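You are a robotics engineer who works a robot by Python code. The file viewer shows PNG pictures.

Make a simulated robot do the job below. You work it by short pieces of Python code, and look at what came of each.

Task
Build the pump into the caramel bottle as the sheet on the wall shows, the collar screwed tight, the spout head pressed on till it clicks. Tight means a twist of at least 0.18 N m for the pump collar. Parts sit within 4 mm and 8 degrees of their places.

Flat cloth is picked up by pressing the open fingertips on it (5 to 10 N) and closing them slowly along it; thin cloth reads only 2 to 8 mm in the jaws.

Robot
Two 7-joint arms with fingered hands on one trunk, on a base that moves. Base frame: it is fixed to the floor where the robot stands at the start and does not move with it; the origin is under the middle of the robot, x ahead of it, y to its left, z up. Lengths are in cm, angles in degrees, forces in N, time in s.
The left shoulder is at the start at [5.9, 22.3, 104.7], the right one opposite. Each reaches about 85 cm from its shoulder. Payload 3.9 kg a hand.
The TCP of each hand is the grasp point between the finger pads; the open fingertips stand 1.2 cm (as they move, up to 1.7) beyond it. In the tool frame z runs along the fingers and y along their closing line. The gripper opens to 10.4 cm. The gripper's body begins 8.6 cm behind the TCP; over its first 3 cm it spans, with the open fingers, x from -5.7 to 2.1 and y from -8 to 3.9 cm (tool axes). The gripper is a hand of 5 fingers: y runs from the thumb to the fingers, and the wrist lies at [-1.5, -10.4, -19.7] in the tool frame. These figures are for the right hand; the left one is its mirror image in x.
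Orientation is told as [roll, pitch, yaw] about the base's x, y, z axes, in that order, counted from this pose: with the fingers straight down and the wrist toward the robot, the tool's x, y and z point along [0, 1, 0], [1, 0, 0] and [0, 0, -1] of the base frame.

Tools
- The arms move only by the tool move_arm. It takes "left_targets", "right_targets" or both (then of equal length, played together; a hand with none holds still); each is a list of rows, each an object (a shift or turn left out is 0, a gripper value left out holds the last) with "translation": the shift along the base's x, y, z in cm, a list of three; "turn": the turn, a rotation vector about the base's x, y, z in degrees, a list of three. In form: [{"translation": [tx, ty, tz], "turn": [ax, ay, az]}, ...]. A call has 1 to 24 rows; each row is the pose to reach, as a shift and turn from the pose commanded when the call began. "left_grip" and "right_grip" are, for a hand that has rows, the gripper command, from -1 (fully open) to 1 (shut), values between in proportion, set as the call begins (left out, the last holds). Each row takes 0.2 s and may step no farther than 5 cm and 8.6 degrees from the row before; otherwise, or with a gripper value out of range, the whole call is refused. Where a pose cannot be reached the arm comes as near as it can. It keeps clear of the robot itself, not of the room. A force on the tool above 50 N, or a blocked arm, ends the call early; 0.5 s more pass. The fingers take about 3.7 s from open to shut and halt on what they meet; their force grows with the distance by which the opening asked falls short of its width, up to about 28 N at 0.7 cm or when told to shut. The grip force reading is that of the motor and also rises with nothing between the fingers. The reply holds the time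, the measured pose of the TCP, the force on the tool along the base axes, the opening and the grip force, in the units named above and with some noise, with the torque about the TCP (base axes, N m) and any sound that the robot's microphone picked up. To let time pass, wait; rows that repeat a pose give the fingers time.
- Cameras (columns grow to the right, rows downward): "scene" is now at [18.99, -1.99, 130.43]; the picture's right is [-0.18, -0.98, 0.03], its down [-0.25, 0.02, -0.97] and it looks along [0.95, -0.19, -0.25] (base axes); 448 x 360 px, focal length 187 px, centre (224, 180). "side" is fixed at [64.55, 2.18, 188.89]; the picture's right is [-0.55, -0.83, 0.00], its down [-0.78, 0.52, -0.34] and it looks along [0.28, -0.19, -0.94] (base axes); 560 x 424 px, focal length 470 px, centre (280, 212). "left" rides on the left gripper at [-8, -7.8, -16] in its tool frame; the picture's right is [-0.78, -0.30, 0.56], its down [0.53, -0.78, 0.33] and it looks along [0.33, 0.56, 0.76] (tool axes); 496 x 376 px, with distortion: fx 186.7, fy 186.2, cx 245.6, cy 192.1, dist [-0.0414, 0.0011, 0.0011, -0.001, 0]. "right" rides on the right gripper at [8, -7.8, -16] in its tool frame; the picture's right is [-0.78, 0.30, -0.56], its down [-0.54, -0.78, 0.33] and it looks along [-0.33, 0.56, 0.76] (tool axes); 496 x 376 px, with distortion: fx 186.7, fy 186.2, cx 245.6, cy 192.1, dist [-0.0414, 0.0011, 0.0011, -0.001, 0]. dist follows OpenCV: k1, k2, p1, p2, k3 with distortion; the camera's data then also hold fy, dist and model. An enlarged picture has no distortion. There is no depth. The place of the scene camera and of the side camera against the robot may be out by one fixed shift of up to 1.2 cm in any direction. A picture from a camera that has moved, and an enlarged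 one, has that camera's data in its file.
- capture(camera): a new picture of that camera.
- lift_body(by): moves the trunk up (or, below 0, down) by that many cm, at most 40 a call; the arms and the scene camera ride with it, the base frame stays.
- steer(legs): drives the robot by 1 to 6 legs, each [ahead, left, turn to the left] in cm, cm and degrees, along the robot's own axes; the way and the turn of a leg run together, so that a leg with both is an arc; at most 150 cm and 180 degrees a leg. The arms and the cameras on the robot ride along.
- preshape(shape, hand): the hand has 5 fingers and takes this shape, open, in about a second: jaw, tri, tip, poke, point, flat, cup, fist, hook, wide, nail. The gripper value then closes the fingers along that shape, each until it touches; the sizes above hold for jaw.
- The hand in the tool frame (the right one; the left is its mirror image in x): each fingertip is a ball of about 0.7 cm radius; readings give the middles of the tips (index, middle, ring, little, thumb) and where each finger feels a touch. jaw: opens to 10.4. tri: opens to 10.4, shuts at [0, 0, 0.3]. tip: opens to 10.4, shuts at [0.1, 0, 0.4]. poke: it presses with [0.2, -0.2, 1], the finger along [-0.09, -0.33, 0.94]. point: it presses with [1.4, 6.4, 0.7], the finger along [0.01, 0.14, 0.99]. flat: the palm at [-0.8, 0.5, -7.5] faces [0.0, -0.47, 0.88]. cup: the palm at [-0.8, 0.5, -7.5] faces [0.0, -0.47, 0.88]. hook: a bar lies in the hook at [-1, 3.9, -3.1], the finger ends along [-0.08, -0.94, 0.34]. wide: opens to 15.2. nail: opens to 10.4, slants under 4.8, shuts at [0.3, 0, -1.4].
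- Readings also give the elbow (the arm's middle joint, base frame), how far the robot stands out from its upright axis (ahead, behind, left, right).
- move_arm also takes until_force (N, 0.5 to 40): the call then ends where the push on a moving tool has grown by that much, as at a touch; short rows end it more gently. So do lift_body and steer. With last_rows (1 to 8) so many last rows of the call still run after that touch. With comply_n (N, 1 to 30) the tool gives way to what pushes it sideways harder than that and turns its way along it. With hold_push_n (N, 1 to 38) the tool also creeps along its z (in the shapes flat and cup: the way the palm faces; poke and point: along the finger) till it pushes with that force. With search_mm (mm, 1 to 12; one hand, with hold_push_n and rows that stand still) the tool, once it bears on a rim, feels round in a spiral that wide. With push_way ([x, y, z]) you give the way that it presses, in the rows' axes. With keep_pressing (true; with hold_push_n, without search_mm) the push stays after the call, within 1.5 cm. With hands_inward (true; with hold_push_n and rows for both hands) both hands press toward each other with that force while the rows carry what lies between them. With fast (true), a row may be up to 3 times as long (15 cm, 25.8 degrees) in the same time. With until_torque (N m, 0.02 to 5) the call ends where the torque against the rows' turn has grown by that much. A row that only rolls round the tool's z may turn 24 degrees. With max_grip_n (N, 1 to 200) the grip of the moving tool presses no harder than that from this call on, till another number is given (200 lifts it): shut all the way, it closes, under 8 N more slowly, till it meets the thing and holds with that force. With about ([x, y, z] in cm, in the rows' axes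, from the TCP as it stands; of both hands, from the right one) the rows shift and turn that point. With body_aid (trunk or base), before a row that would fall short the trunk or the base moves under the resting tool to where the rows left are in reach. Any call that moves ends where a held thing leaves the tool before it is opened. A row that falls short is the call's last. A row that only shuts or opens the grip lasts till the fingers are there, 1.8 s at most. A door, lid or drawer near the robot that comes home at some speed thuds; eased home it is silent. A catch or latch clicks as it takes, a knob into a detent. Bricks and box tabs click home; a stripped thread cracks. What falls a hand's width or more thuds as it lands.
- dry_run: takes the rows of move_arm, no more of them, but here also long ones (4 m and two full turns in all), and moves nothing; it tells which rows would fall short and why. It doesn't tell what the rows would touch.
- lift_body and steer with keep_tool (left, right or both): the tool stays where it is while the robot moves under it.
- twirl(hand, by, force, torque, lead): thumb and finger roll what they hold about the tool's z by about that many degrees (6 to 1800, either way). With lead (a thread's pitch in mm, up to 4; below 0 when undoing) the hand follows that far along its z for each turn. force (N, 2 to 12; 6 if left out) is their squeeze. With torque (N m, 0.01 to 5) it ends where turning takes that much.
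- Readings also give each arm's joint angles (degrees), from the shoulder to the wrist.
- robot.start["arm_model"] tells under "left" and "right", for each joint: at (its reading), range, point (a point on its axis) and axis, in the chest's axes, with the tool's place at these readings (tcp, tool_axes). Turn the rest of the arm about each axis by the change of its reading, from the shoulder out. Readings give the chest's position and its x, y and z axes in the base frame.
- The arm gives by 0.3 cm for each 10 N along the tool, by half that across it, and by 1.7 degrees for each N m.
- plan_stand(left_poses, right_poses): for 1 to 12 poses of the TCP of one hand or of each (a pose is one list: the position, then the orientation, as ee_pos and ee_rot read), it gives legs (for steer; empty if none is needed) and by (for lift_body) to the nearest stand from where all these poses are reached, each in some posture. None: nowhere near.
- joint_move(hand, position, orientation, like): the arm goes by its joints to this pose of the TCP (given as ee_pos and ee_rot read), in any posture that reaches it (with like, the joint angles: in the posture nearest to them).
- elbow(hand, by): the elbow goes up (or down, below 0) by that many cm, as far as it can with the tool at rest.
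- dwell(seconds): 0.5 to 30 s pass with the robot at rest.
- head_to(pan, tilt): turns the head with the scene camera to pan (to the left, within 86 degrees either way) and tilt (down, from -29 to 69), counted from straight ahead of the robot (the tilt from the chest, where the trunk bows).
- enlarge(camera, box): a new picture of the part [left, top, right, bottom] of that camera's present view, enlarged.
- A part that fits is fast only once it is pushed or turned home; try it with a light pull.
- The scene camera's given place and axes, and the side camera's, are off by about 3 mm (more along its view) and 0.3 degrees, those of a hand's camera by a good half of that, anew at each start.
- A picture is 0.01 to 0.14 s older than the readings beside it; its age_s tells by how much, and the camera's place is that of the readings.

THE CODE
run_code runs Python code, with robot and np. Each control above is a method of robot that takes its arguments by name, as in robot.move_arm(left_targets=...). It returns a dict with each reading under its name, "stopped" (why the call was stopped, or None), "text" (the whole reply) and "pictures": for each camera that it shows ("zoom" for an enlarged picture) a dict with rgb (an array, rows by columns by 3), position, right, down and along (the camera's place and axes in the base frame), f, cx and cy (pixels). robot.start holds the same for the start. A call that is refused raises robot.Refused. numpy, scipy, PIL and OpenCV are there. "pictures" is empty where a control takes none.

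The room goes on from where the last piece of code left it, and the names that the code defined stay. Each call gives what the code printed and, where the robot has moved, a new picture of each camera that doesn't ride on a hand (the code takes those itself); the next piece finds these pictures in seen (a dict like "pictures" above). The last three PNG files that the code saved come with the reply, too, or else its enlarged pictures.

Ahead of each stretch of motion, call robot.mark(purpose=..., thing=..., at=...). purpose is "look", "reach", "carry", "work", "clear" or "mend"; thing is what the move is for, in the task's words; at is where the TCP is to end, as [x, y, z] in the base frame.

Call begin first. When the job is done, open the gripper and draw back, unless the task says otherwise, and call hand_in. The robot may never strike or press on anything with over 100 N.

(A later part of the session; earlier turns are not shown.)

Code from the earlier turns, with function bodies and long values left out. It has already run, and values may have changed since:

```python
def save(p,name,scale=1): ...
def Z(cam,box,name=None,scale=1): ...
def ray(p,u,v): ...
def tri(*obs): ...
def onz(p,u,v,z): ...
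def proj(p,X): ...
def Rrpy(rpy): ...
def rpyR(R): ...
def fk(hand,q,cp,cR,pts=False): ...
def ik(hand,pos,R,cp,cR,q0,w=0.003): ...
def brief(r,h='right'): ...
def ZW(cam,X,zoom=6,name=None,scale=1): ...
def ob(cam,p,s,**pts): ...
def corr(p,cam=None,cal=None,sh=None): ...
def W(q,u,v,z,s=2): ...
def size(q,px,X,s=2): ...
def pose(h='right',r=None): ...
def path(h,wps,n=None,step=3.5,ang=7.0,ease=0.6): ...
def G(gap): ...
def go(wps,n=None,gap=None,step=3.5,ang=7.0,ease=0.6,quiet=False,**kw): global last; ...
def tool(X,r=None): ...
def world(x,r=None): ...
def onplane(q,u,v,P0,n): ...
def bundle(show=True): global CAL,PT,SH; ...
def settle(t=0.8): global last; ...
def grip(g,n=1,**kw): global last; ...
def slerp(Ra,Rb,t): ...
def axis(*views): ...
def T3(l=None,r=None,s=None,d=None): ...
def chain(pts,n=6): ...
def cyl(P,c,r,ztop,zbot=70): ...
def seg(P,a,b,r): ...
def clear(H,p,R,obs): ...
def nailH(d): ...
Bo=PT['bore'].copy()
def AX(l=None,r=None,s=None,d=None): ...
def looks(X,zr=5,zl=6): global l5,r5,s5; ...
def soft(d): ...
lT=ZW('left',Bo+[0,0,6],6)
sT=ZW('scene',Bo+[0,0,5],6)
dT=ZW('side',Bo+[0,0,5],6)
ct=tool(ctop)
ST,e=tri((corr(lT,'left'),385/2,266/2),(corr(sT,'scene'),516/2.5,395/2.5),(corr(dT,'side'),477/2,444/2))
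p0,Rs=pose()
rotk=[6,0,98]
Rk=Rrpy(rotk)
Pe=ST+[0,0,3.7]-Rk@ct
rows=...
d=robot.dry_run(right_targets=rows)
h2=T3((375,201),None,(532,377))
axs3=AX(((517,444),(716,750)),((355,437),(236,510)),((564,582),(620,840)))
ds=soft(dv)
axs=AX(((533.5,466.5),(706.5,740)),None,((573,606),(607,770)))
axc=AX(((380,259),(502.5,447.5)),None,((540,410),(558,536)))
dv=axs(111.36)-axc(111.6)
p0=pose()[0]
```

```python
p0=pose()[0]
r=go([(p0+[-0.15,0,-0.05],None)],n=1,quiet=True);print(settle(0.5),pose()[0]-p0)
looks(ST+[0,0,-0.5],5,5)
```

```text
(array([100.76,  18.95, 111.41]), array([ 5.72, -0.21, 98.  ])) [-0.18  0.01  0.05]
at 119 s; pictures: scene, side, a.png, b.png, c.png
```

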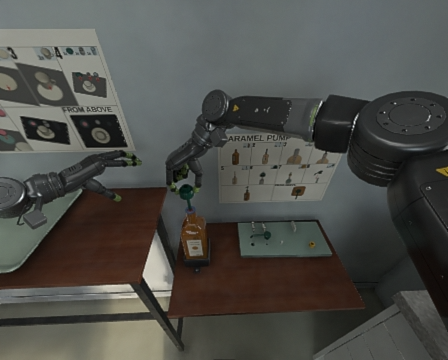

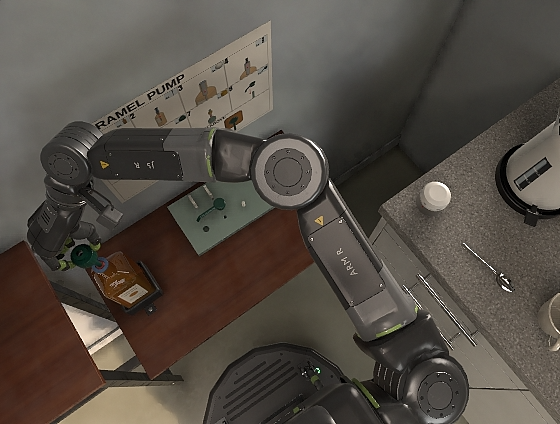

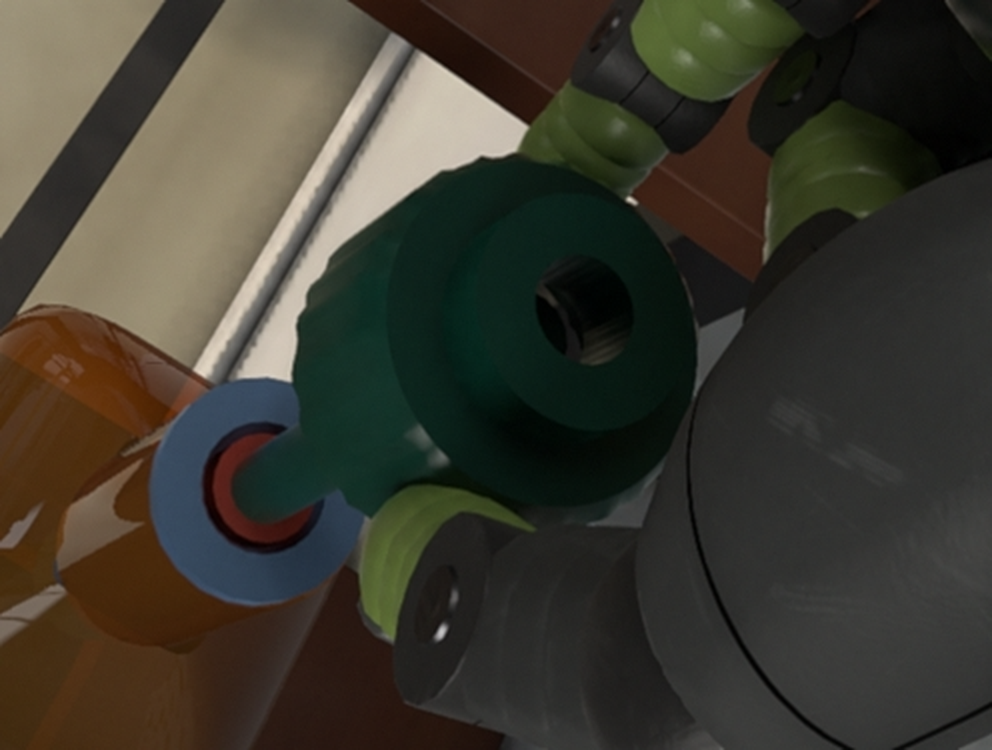

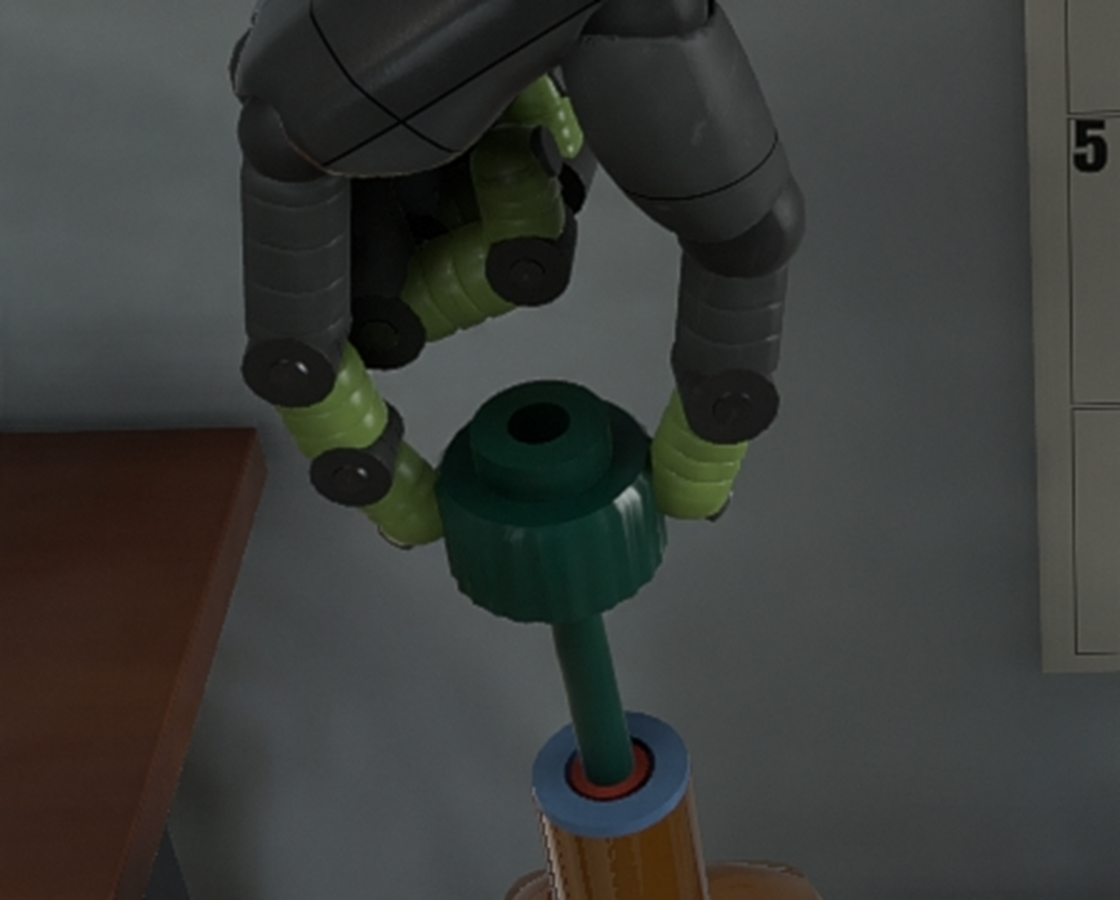

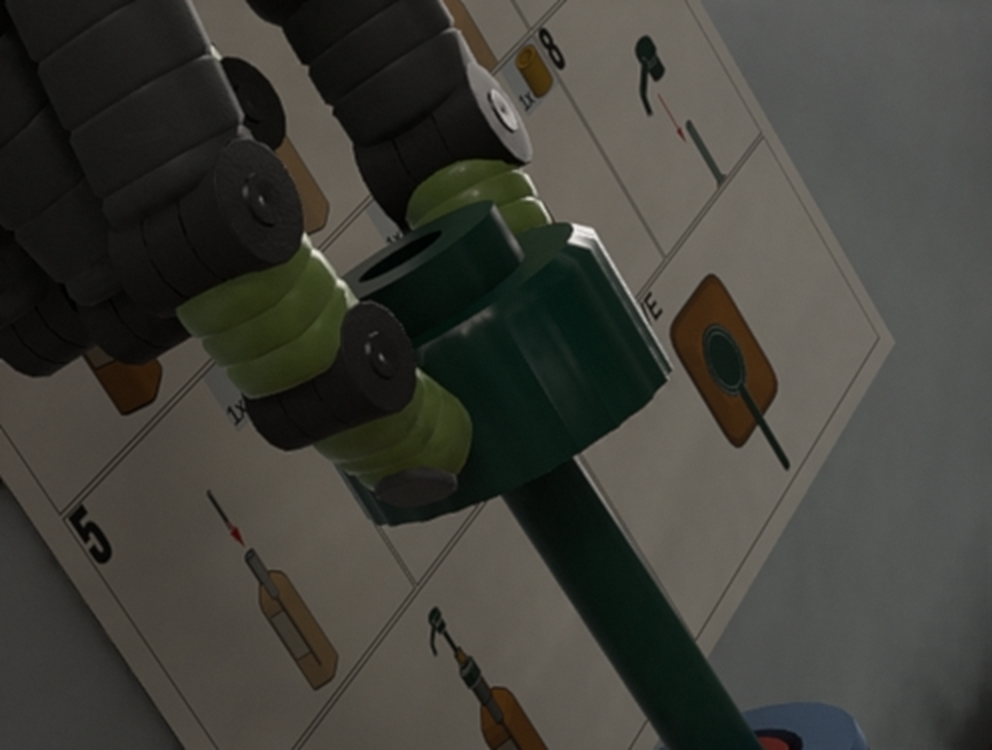

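```python
axs=AX(((540,477),(706.5,740)),None,((577,620),(607,770)))
axc=AX(((401,256),(524.5,447)),None,((538,423),(557,549)))
print(axs(111.36)-axc(111.6))
p0=pose()[0]
r=go([(p0+[0,-0.02,-1.8],None)],n=7,until_force=3,ease=0.9);print(settle(0.3),pose()[0]-p0)
looks(ST+[0,0,-2],5,4)
```

```text
[ 0.04 -0.03 -0.24]
t 120.8 stop None | pos [100.78, 18.98, 109.44] rot [5.8, 0.0, 98.1] F [0.0, -0.3, -0.5] M [0.01, 0.02, -0.02] gap 3.12 grip 9.9
   q [109.1, 4.0, -111.4, 62.3, -30.8, 61.2, 126.2] elbow [86.4, -14.35, 132.34] tips [[-0.06, 2.28, 0.49], [-0.82, -0.15, -5.9], [-2.45, -0.39, -6.62], [-3.72, -0.59, -7.14], [0.12, -2.51, 0.31]]
    right_touch : [[-0.08, 1.78, 0.35], None, None, None, [0.18, -1.85, 0.33]]
    right joints allow a turn about the tool's z of : [50.0, -40.0]
(array([100.83,  18.82, 109.6 ]), array([ 5.86, -0.21, 98.  ])) [ 0.07 -0.13 -1.8 ]
at 121 s; pictures: scene, side, a.png, b.png, c.png
```

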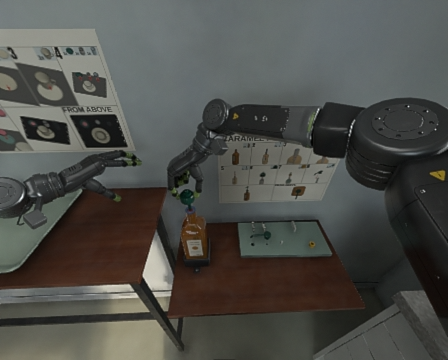

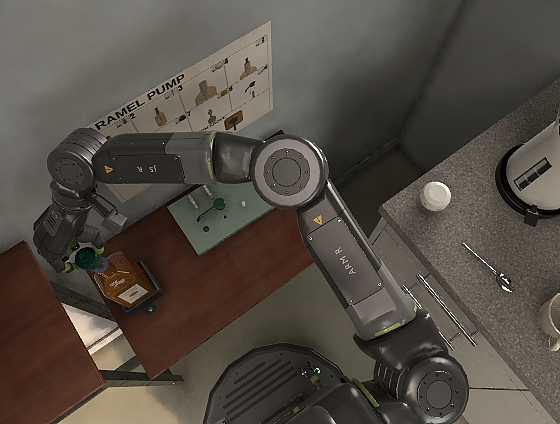

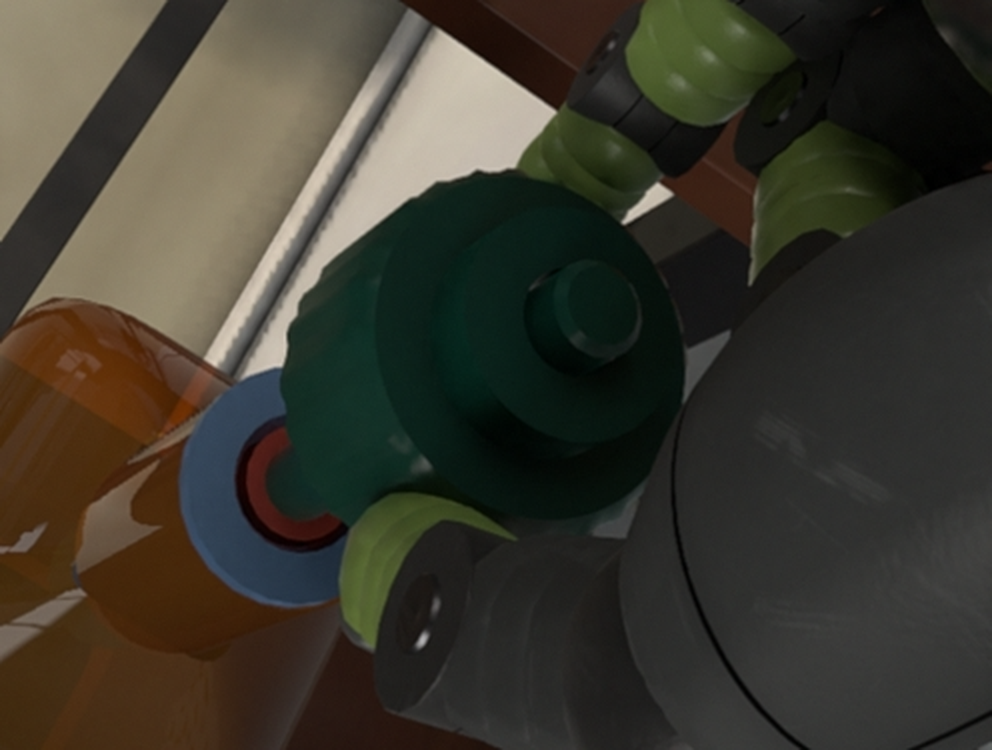

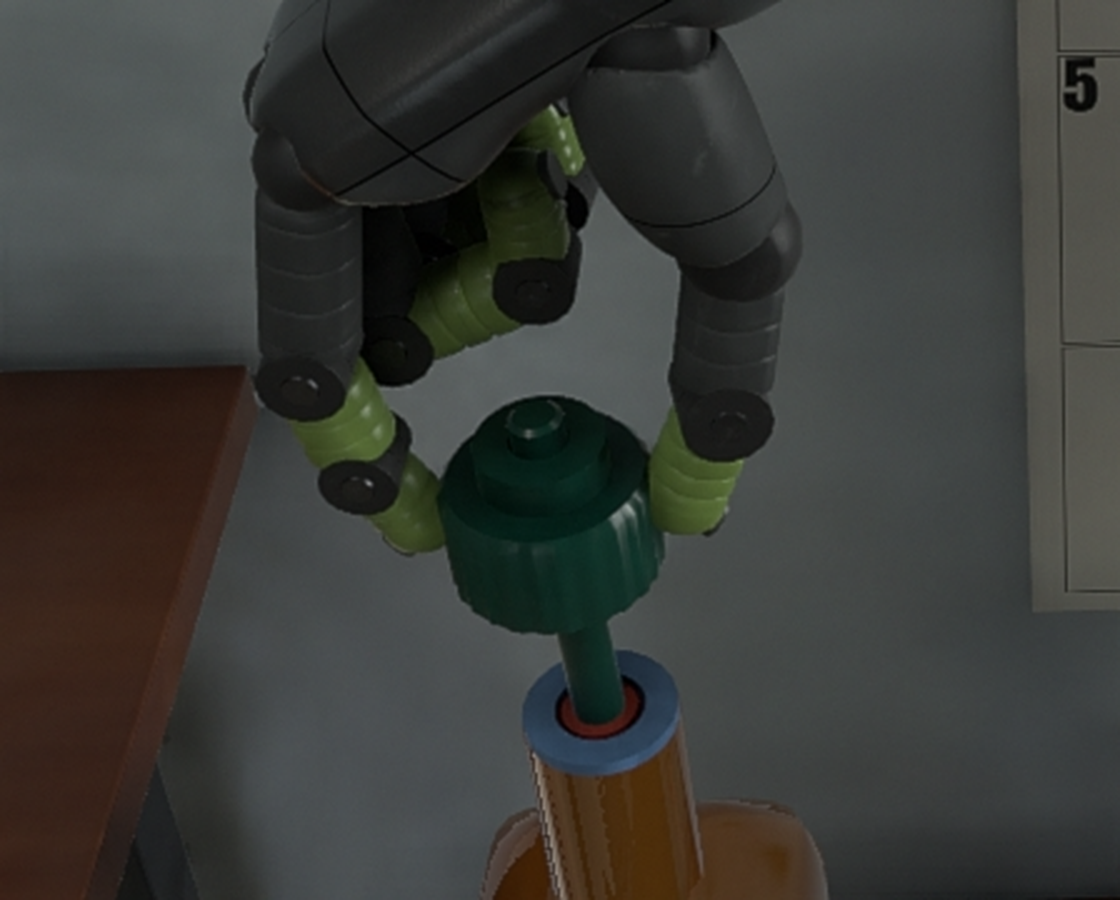

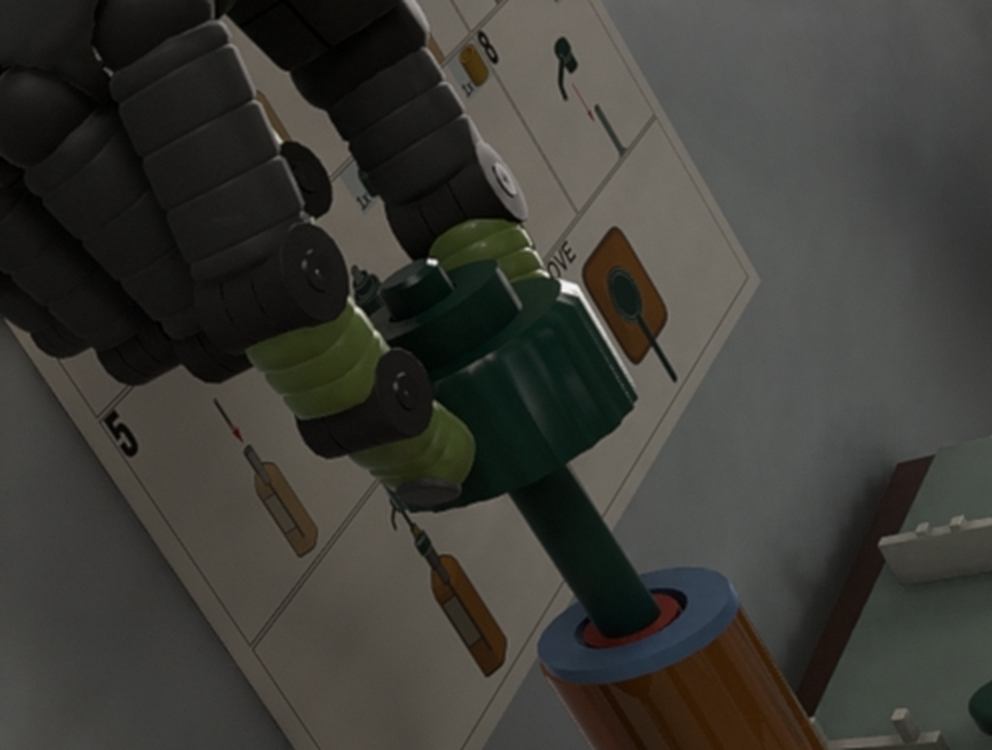

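```python
fc=T3((629,619),None,(600,706));cb=T3((523,452.5),None,(558,563));stp=T3((410,275),None,(535,418))
axc=AX(((422,297),(523,452.5)),None,((538,438),(558,563)));print(axc(110.9),axc(107.9))
dv=fc-cb;print(dv)
p0=pose()[0];ds=soft(dv)
r=go([(p0+[ds[0],ds[1],dv[2]+0.35],None)],n=8,until_force=4,ease=0.8);print(settle(0.3),pose()[0]-p0)
looks(Bo+[0,0,3],4,4)
```

```text
[100.72  18.46 103.85] [0. 0.] tool [-0.43 -0.36  5.74]
    [100.64  18.77 107.73] [0.08 0.08] tool [-0.   -0.03  1.88]
    [100.67  18.72 111.39] [0.04 0.04] tool [ 0.35 -0.07 -1.76]
[100.66  18.73 110.9 ] [100.59  18.75 107.9 ]
[ 0.08 -0.31 -3.88]
t 122.9 stop None | pos [100.88, 18.87, 105.79] rot [5.8, 0.0, 98.1] F [-0.1, 0.4, -0.8] M [0.01, -0.02, -0.01] gap 3.12 grip 10.0
   q [105.9, 4.3, -112.6, 63.6, -32.2, 58.0, 124.8] elbow [86.69, -14.43, 130.65] tips [[-0.01, 2.3, 0.45], [-0.82, -0.15, -5.9], [-2.45, -0.39, -6.62], [-3.72, -0.59, -7.14], [0.05, -2.51, 0.28]]
    right_touch : [[0.0, 1.72, 0.39], None, None, None, [0.03, -2.04, 0.29]]
    right joints allow a turn about the tool's z of : [50.0, -40.0]
(array([100.75,  18.71, 105.93]), array([ 5.73, -0.13, 98.06])) [-0.08 -0.1  -3.67]
at 123 s; pictures: scene, side, a.png, b.png, c.png
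```

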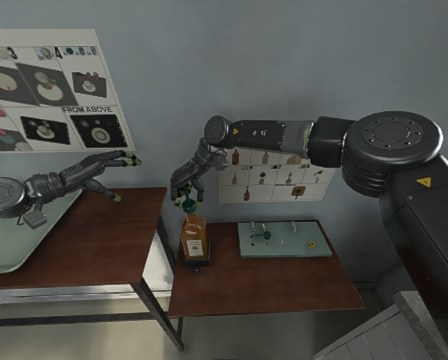

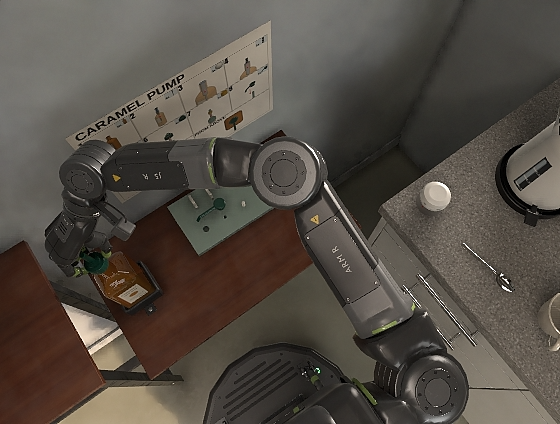

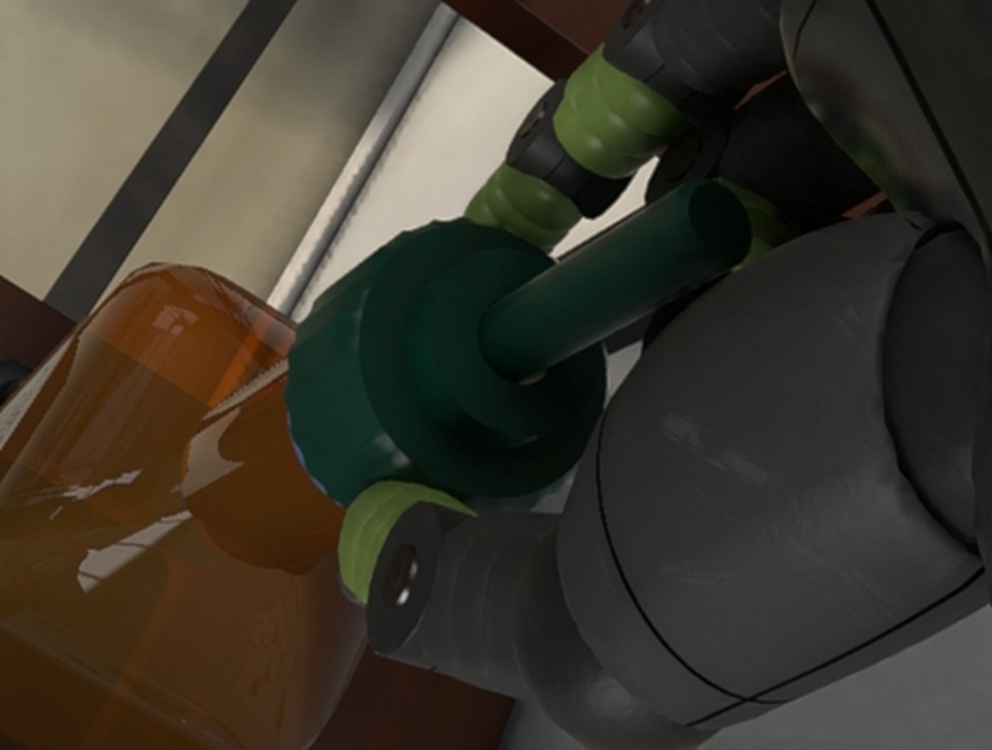

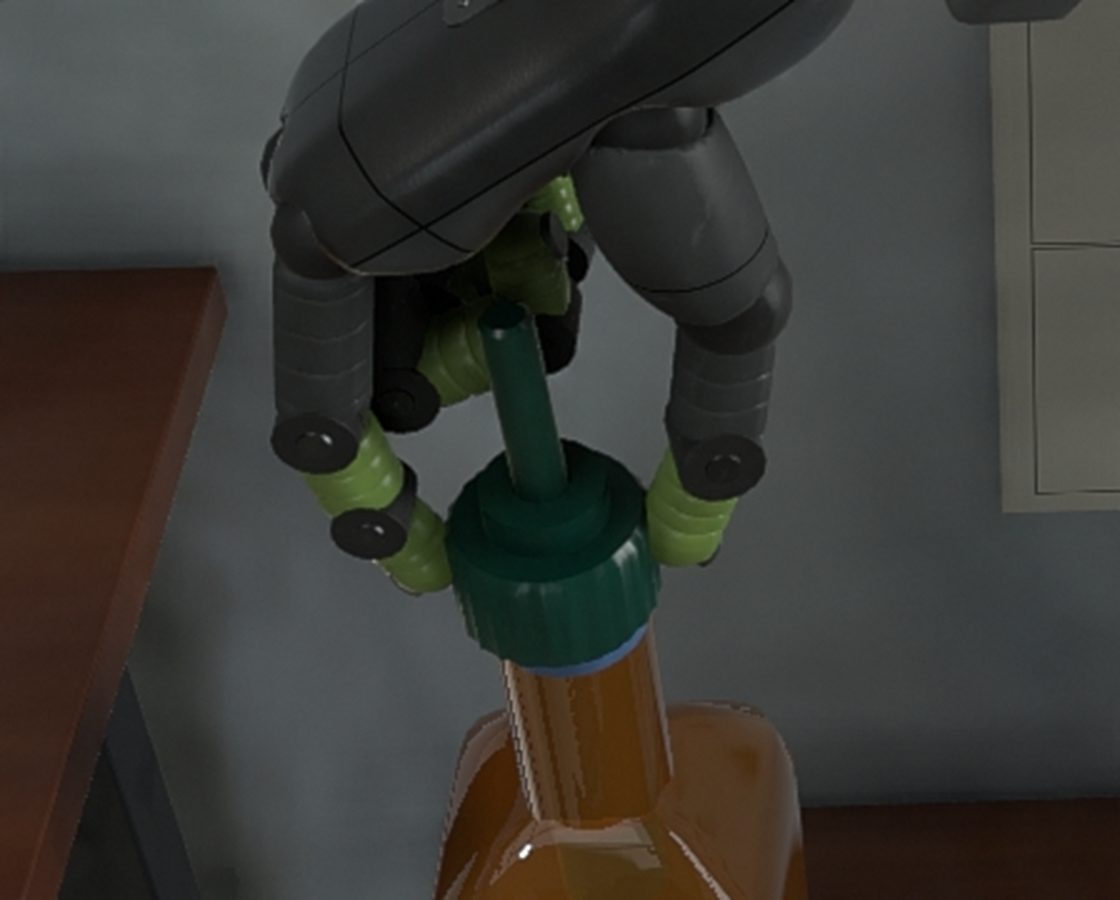

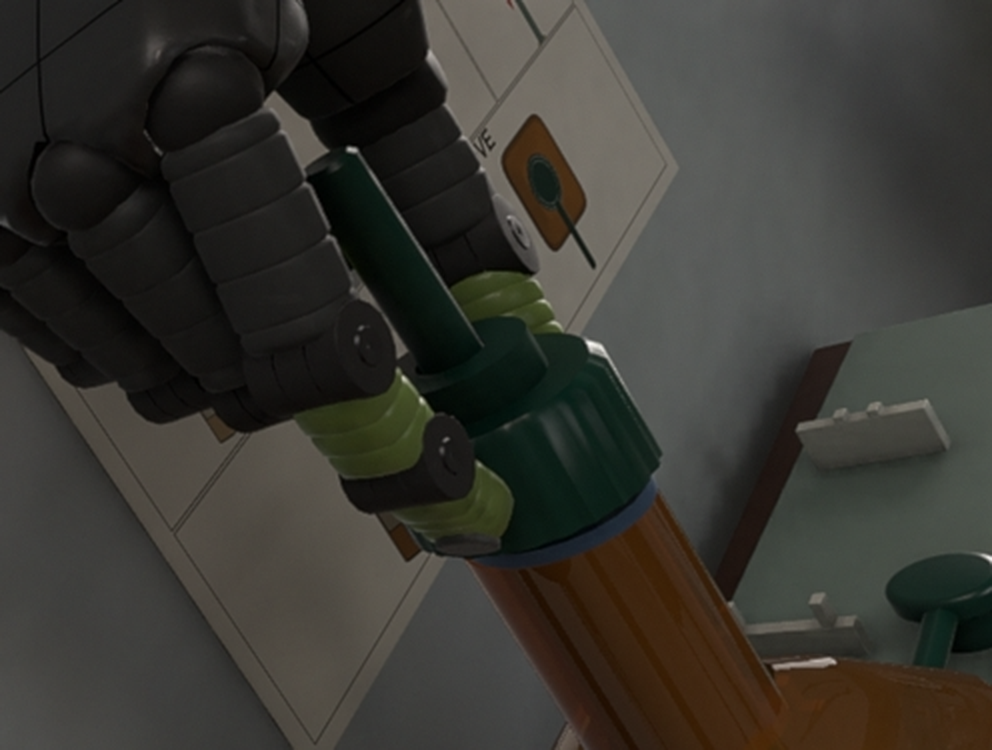

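```python
cb=T3((545,503.5),None,(560,598));stp=T3((330,160),None,(503,317))
axn=AX(((563,530),(679,726)),None,((580,650),(598,780)));print(axn(103.8))
axc=AX(((449,352),(545,503.5)),None,((541,482),(560,598)));print(axc(107.2),axc(104.1))
dv=axn(104.1)-axc(104.1);print(dv)
p0=pose()[0]
r=go([(p0+[dv[0]*.8,dv[1]*.8,-0.03],None),(p0+[dv[0]*.8,dv[1]*.8,-2.0],None)],n=10,until_force=3,ease=0.6);print(settle(0.3),pose()[0]-p0)
looks(Bo+[0,0,2.5],4,4)
```

```text
[100.71  18.63 104.02] [0.07 0.07] tool [-0.14 -0.08  1.91]
    [100.65  18.74 111.44] [0.05 0.05] tool [ 0.64  0.05 -5.47]
[100.77  18.39 103.8 ]
[100.71  18.59 107.2 ] [100.67  18.61 104.1 ]
[ 0.1  -0.22  0.  ]
t 125.4 stop stopped in row 10 (right hand): the force on the tool changed by as much as was asked; the commanded pose now lies on the row's line, as far along as the tool got | pos [100.82, 18.69, 104.43] rot [5.8, 0.0, 98.1] F [-1.2, 0.4, 1.2] M [-0.01, -0.02, 0.0] gap 3.14 grip 9.7
   q [104.6, 4.4, -113.1, 63.8, -32.7, 56.9, 124.2] elbow [86.6, -14.59, 129.86] tips [[-0.01, 2.3, 0.45], [-0.82, -0.15, -5.9], [-2.45, -0.39, -6.62], [-3.72, -0.59, -7.14], [0.05, -2.51, 0.28]]
    right_touch : [[0.02, 1.74, 0.48], None, None, None, [0.12, -2.02, 0.32]]
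    right joints allow a turn about the tool's z of : [50.0, -40.0]
    stopped in row 10 (right hand) : the force on the tool changed by as much as was asked; the commanded pose now lies on the row's line, as far along as the tool got
(array([100.8 ,  18.59, 104.55]), array([ 5.75, -0.17, 98.  ])) [ 0.05 -0.12 -1.39]
at 125 s; pictures: scene, side, a.png, b.png, c.png
```

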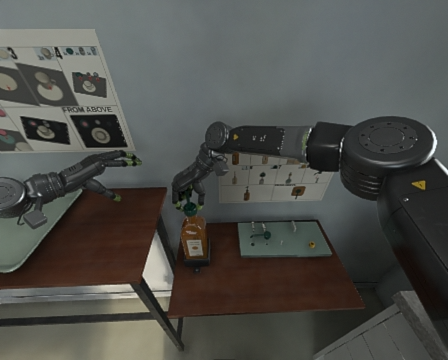

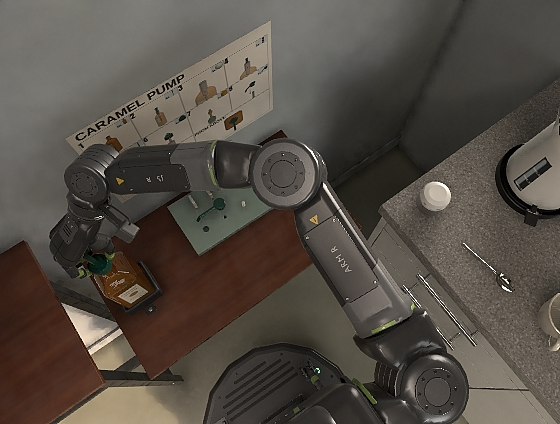

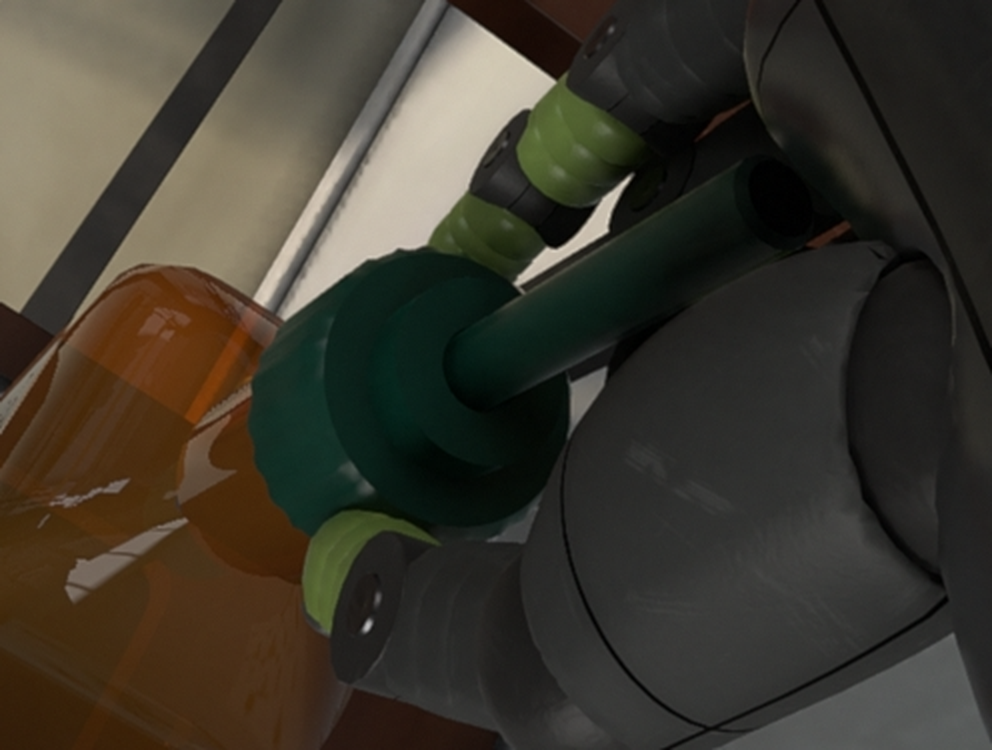

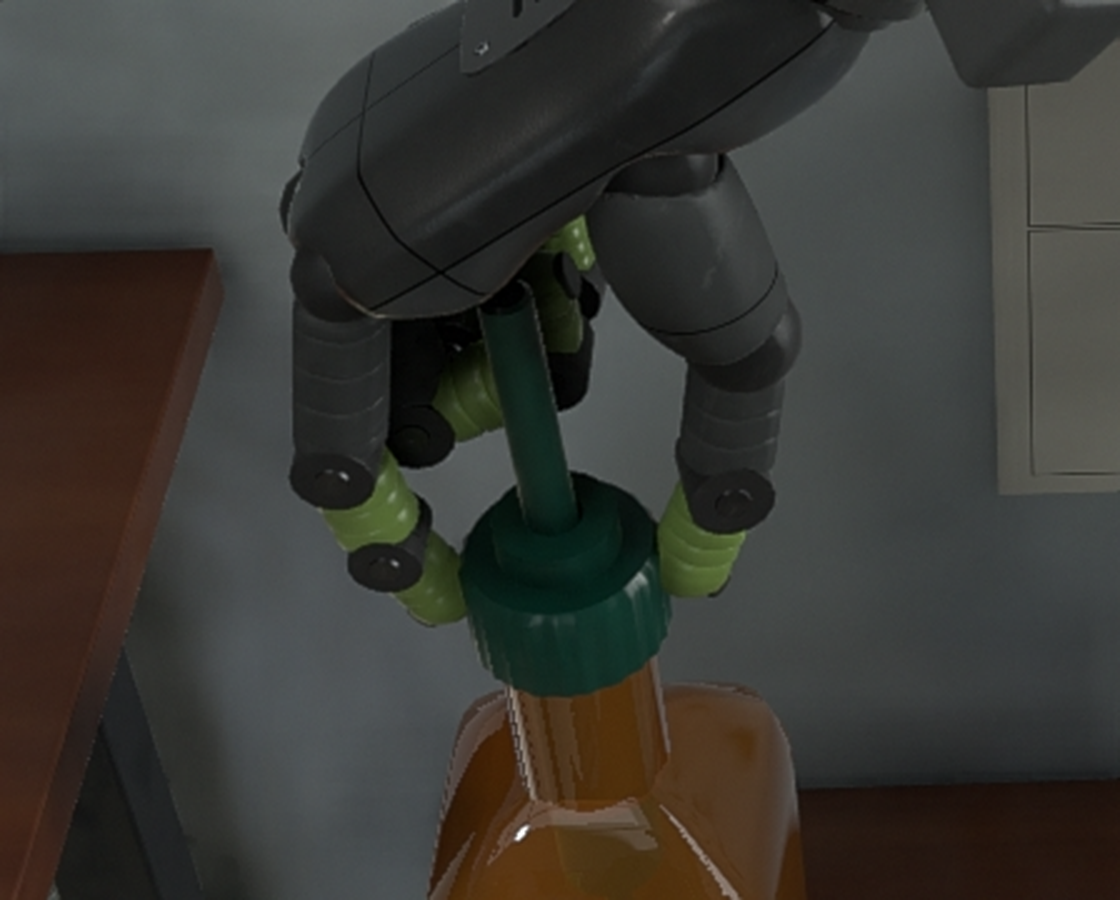

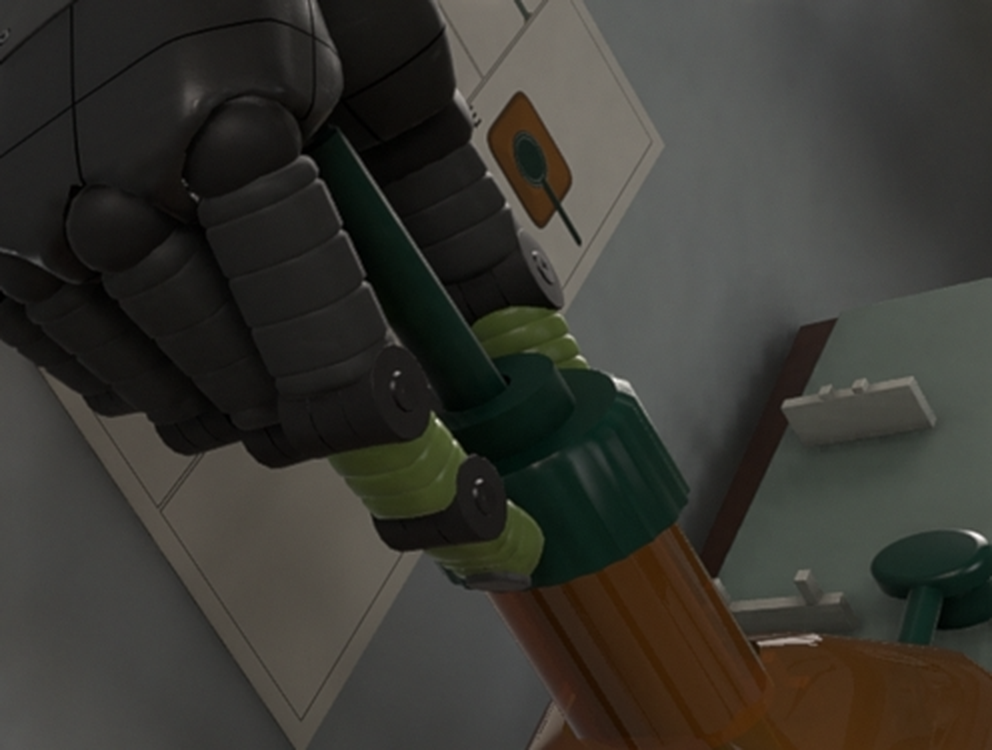

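```python
def collar_pic(name): return ZW('left',Bo+[0,0,0.5],6,name,2)
c0=collar_pic('a.png')
robot.mark(purpose='work',thing='pump collar',at=[float(x) for x in pose()[0]-[0,0,0.6]])
r=robot.twirl(hand='right',by=240,force=7,torque=0.25,lead=3);last=r;brief(r);print(r['text'][-900:]);print(settle(0.5))
c1=collar_pic('b.png')
r5=ZW('right',Bo+[0,0,3],3.5,'c.png',2)
```

```text
t 140.1 stop None | pos [100.92, 18.54, 104.13] rot [5.8, 0.0, 98.1] F [0.8, -0.7, 0.0] M [-0.01, 0.02, 0.01] gap 3.78 grip 0.0
   q [104.4, 4.6, -113.2, 64.0, -32.8, 56.7, 124.0] elbow [86.85, -14.62, 130.02] tips [[0.66, 2.66, 0.45], [-0.73, -0.24, -5.19], [-2.53, -0.63, -5.91], [-3.73, -0.66, -6.56], [-0.54, -2.82, 0.31]]
    fingers rolled : 239.0
    strokes : 7
6.03, -0.07], [4.3, 5.7, -1.91], [0.0, -5.92, 0.19]]
left_joint angles: [31.6, 72.6, -26.5, 106.5, 128.1, -27.6, -50.7]
left_elbow: [61.08, 61.9, 114.21]
right_ee_pos: [100.92, 18.54, 104.13]
right_ee_rot: [5.8, 0.0, 98.1]
right_contact_force: [0.8, -0.7, 0.0]
right_moment: [-0.01, 0.02, 0.01]
right_finger_gap: 3.78
right_grip_force: 0.0
right_shape: tip
right_fingertips: [[0.66, 2.66, 0.45], [-0.73, -0.24, -5.19], [-2.53, -0.63, -5.91], [-3.73, -0.66, -6.56], [-0.54, -2.82, 0.31]]
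right_joint angles: [104.4, 4.6, -113.2, 64.0, -32.8, 56.7, 124.0]
right_elbow: [86.85, -14.62, 130.02]
trunk travel left (down, up): [-34.1, 5.0]
robot x, y, heading: [53.34, 8.43, 0.4]
stands out: [58.1, 34.0, 60.8, 30.6]
chest position: [50.94, 8.57, 122.67]
chest axes: [[0.9999, 0.0044, -0.0118], [-0.0045, 1.0, -0.0021], [0.0118, 0.0021, 0.9999]]
head pan, tilt: [0.0, 37.9]
fingers rolled: 239.0
strokes: 7
(array([100.81,  18.43, 104.29]), array([ 5.79, -0.14, 98.06]))
at 140 s; pictures: scene, side, a.png, b.png, c.png
```

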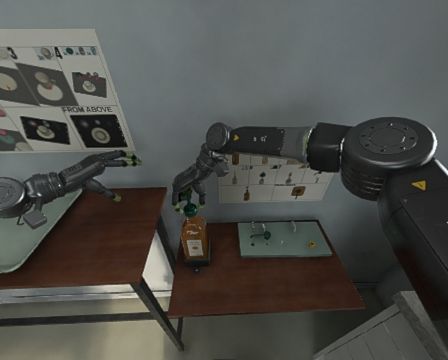

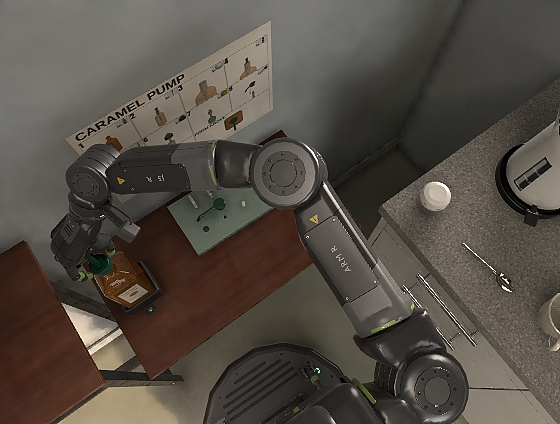

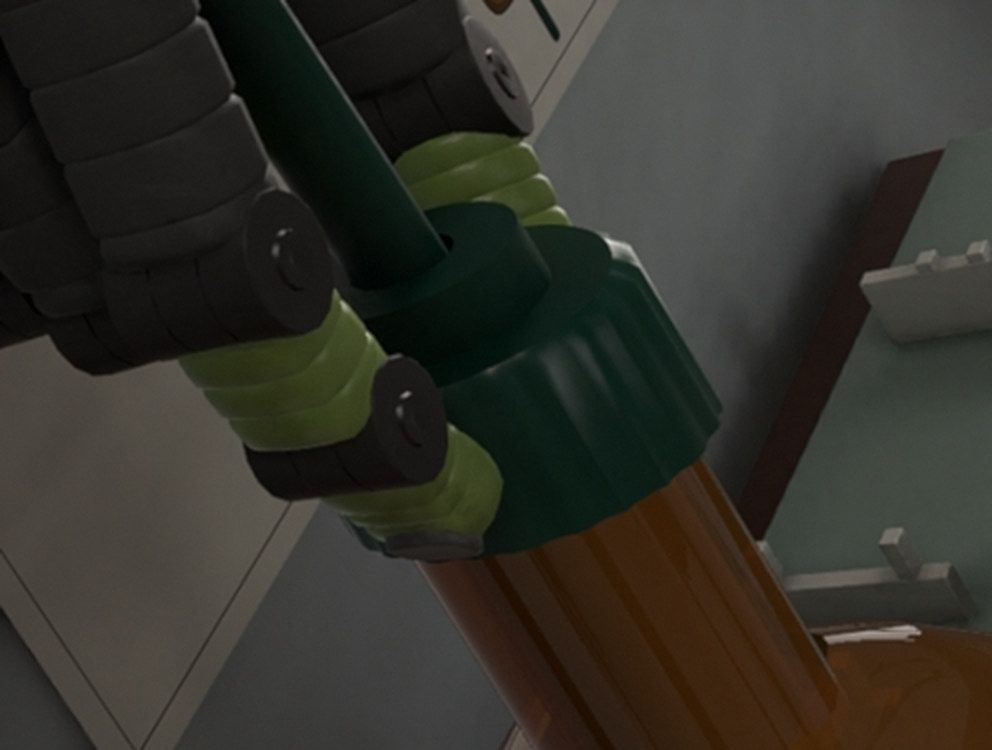

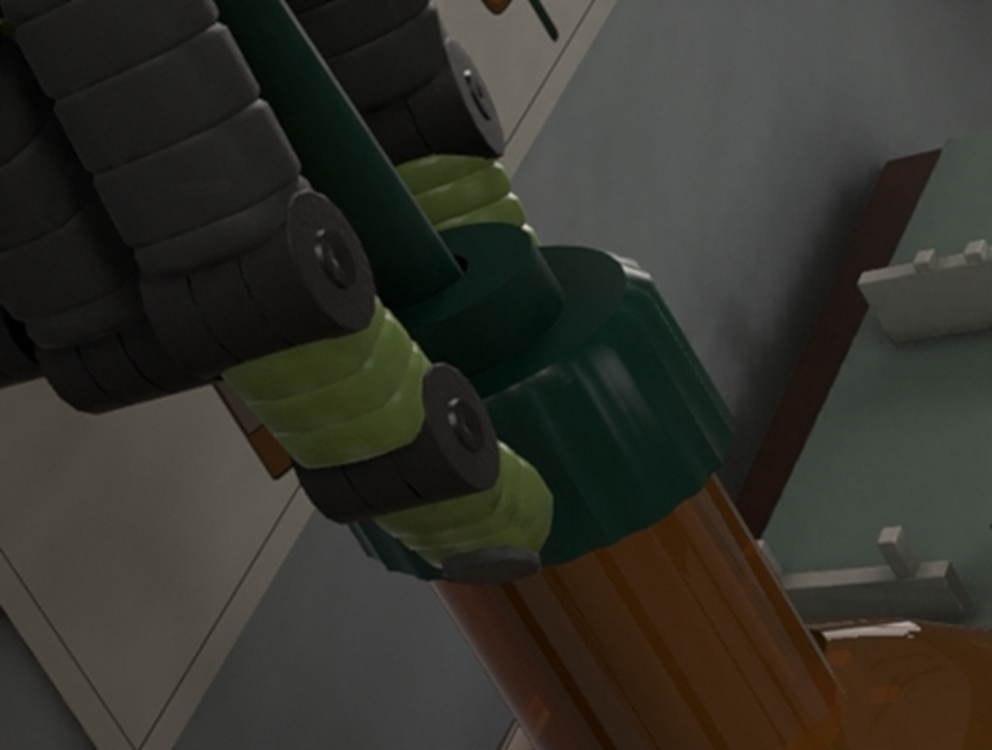

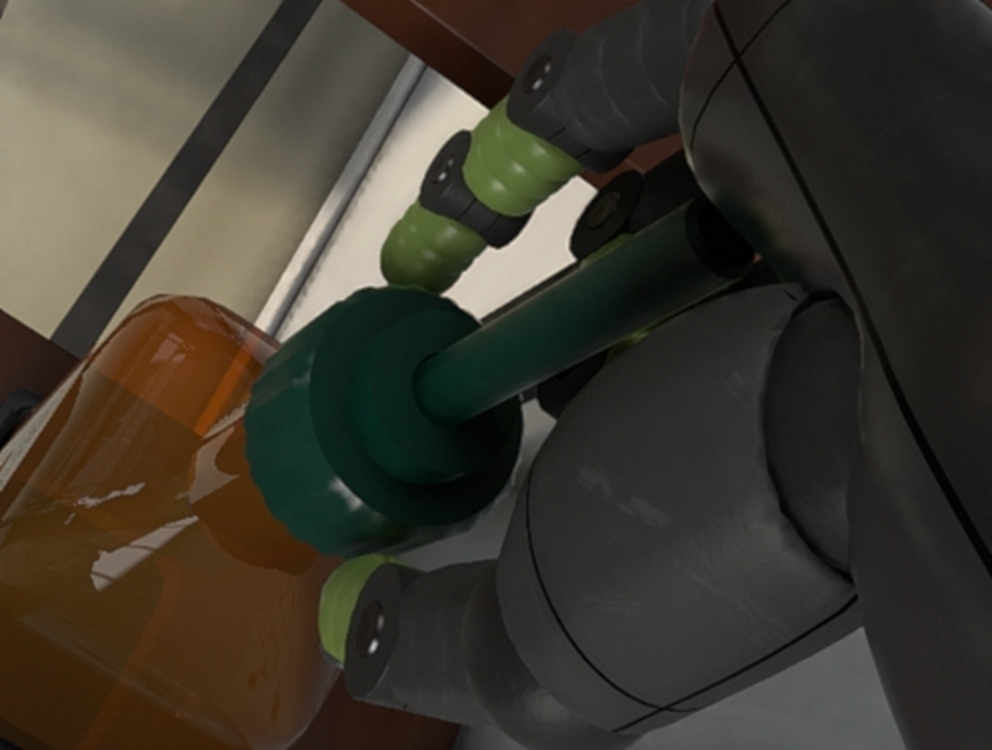

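```python
r=robot.twirl(hand='right',by=540,force=8,torque=0.25,lead=2);last=r;brief(r);print(r['text'][-300:]);print(settle(0.5))
c2=collar_pic('a.png')
r5=ZW('right',Bo+[0,0,3],3.5,'b.png',2)
s5=ZW('scene',Bo+[0,0,-8],4.5,'c.png',2.5)
```

```text
t 181.6 stop the twist at the wrist rose to the torque asked for | pos [100.82, 18.65, 103.83] rot [5.7, 2.9, 74.8] F [0.6, 0.3, 0.2] M [-0.01, -0.02, 0.03] gap 4.53 grip 0.2
   q [113.9, 4.8, -124.0, 77.1, -35.3, 37.2, 151.6] elbow [85.53, -15.06, 134.47] tips [[-0.02, 2.98, 0.4], [-0.85, -0.44, -4.86], [-2.47, -0.75, -5.69], [-3.52, -0.76, -6.54], [-0.02, -2.96, 0.31]]
    left_mean force : [0.0, -0.09, 0.0]
    right_mean force : [-0.16, 0.27, 0.31]
    fingers rolled : 387.0
    strokes : 11
 8.43, 0.4]
stands out: [56.7, 34.0, 60.8, 30.6]
chest position: [50.92, 8.56, 122.67]
chest axes: [[0.9999, 0.0045, -0.0116], [-0.0045, 1.0, -0.0021], [0.0116, 0.0021, 0.9999]]
head pan, tilt: [0.0, 37.9]
fingers rolled: 387.0
strokes: 11
stopped: the twist at the wrist rose to the torque asked for
(array([100.67,  18.58, 103.9 ]), array([ 5.81,  2.93, 74.81]))
at 182 s; pictures: scene, side, a.png, b.png, c.png
```

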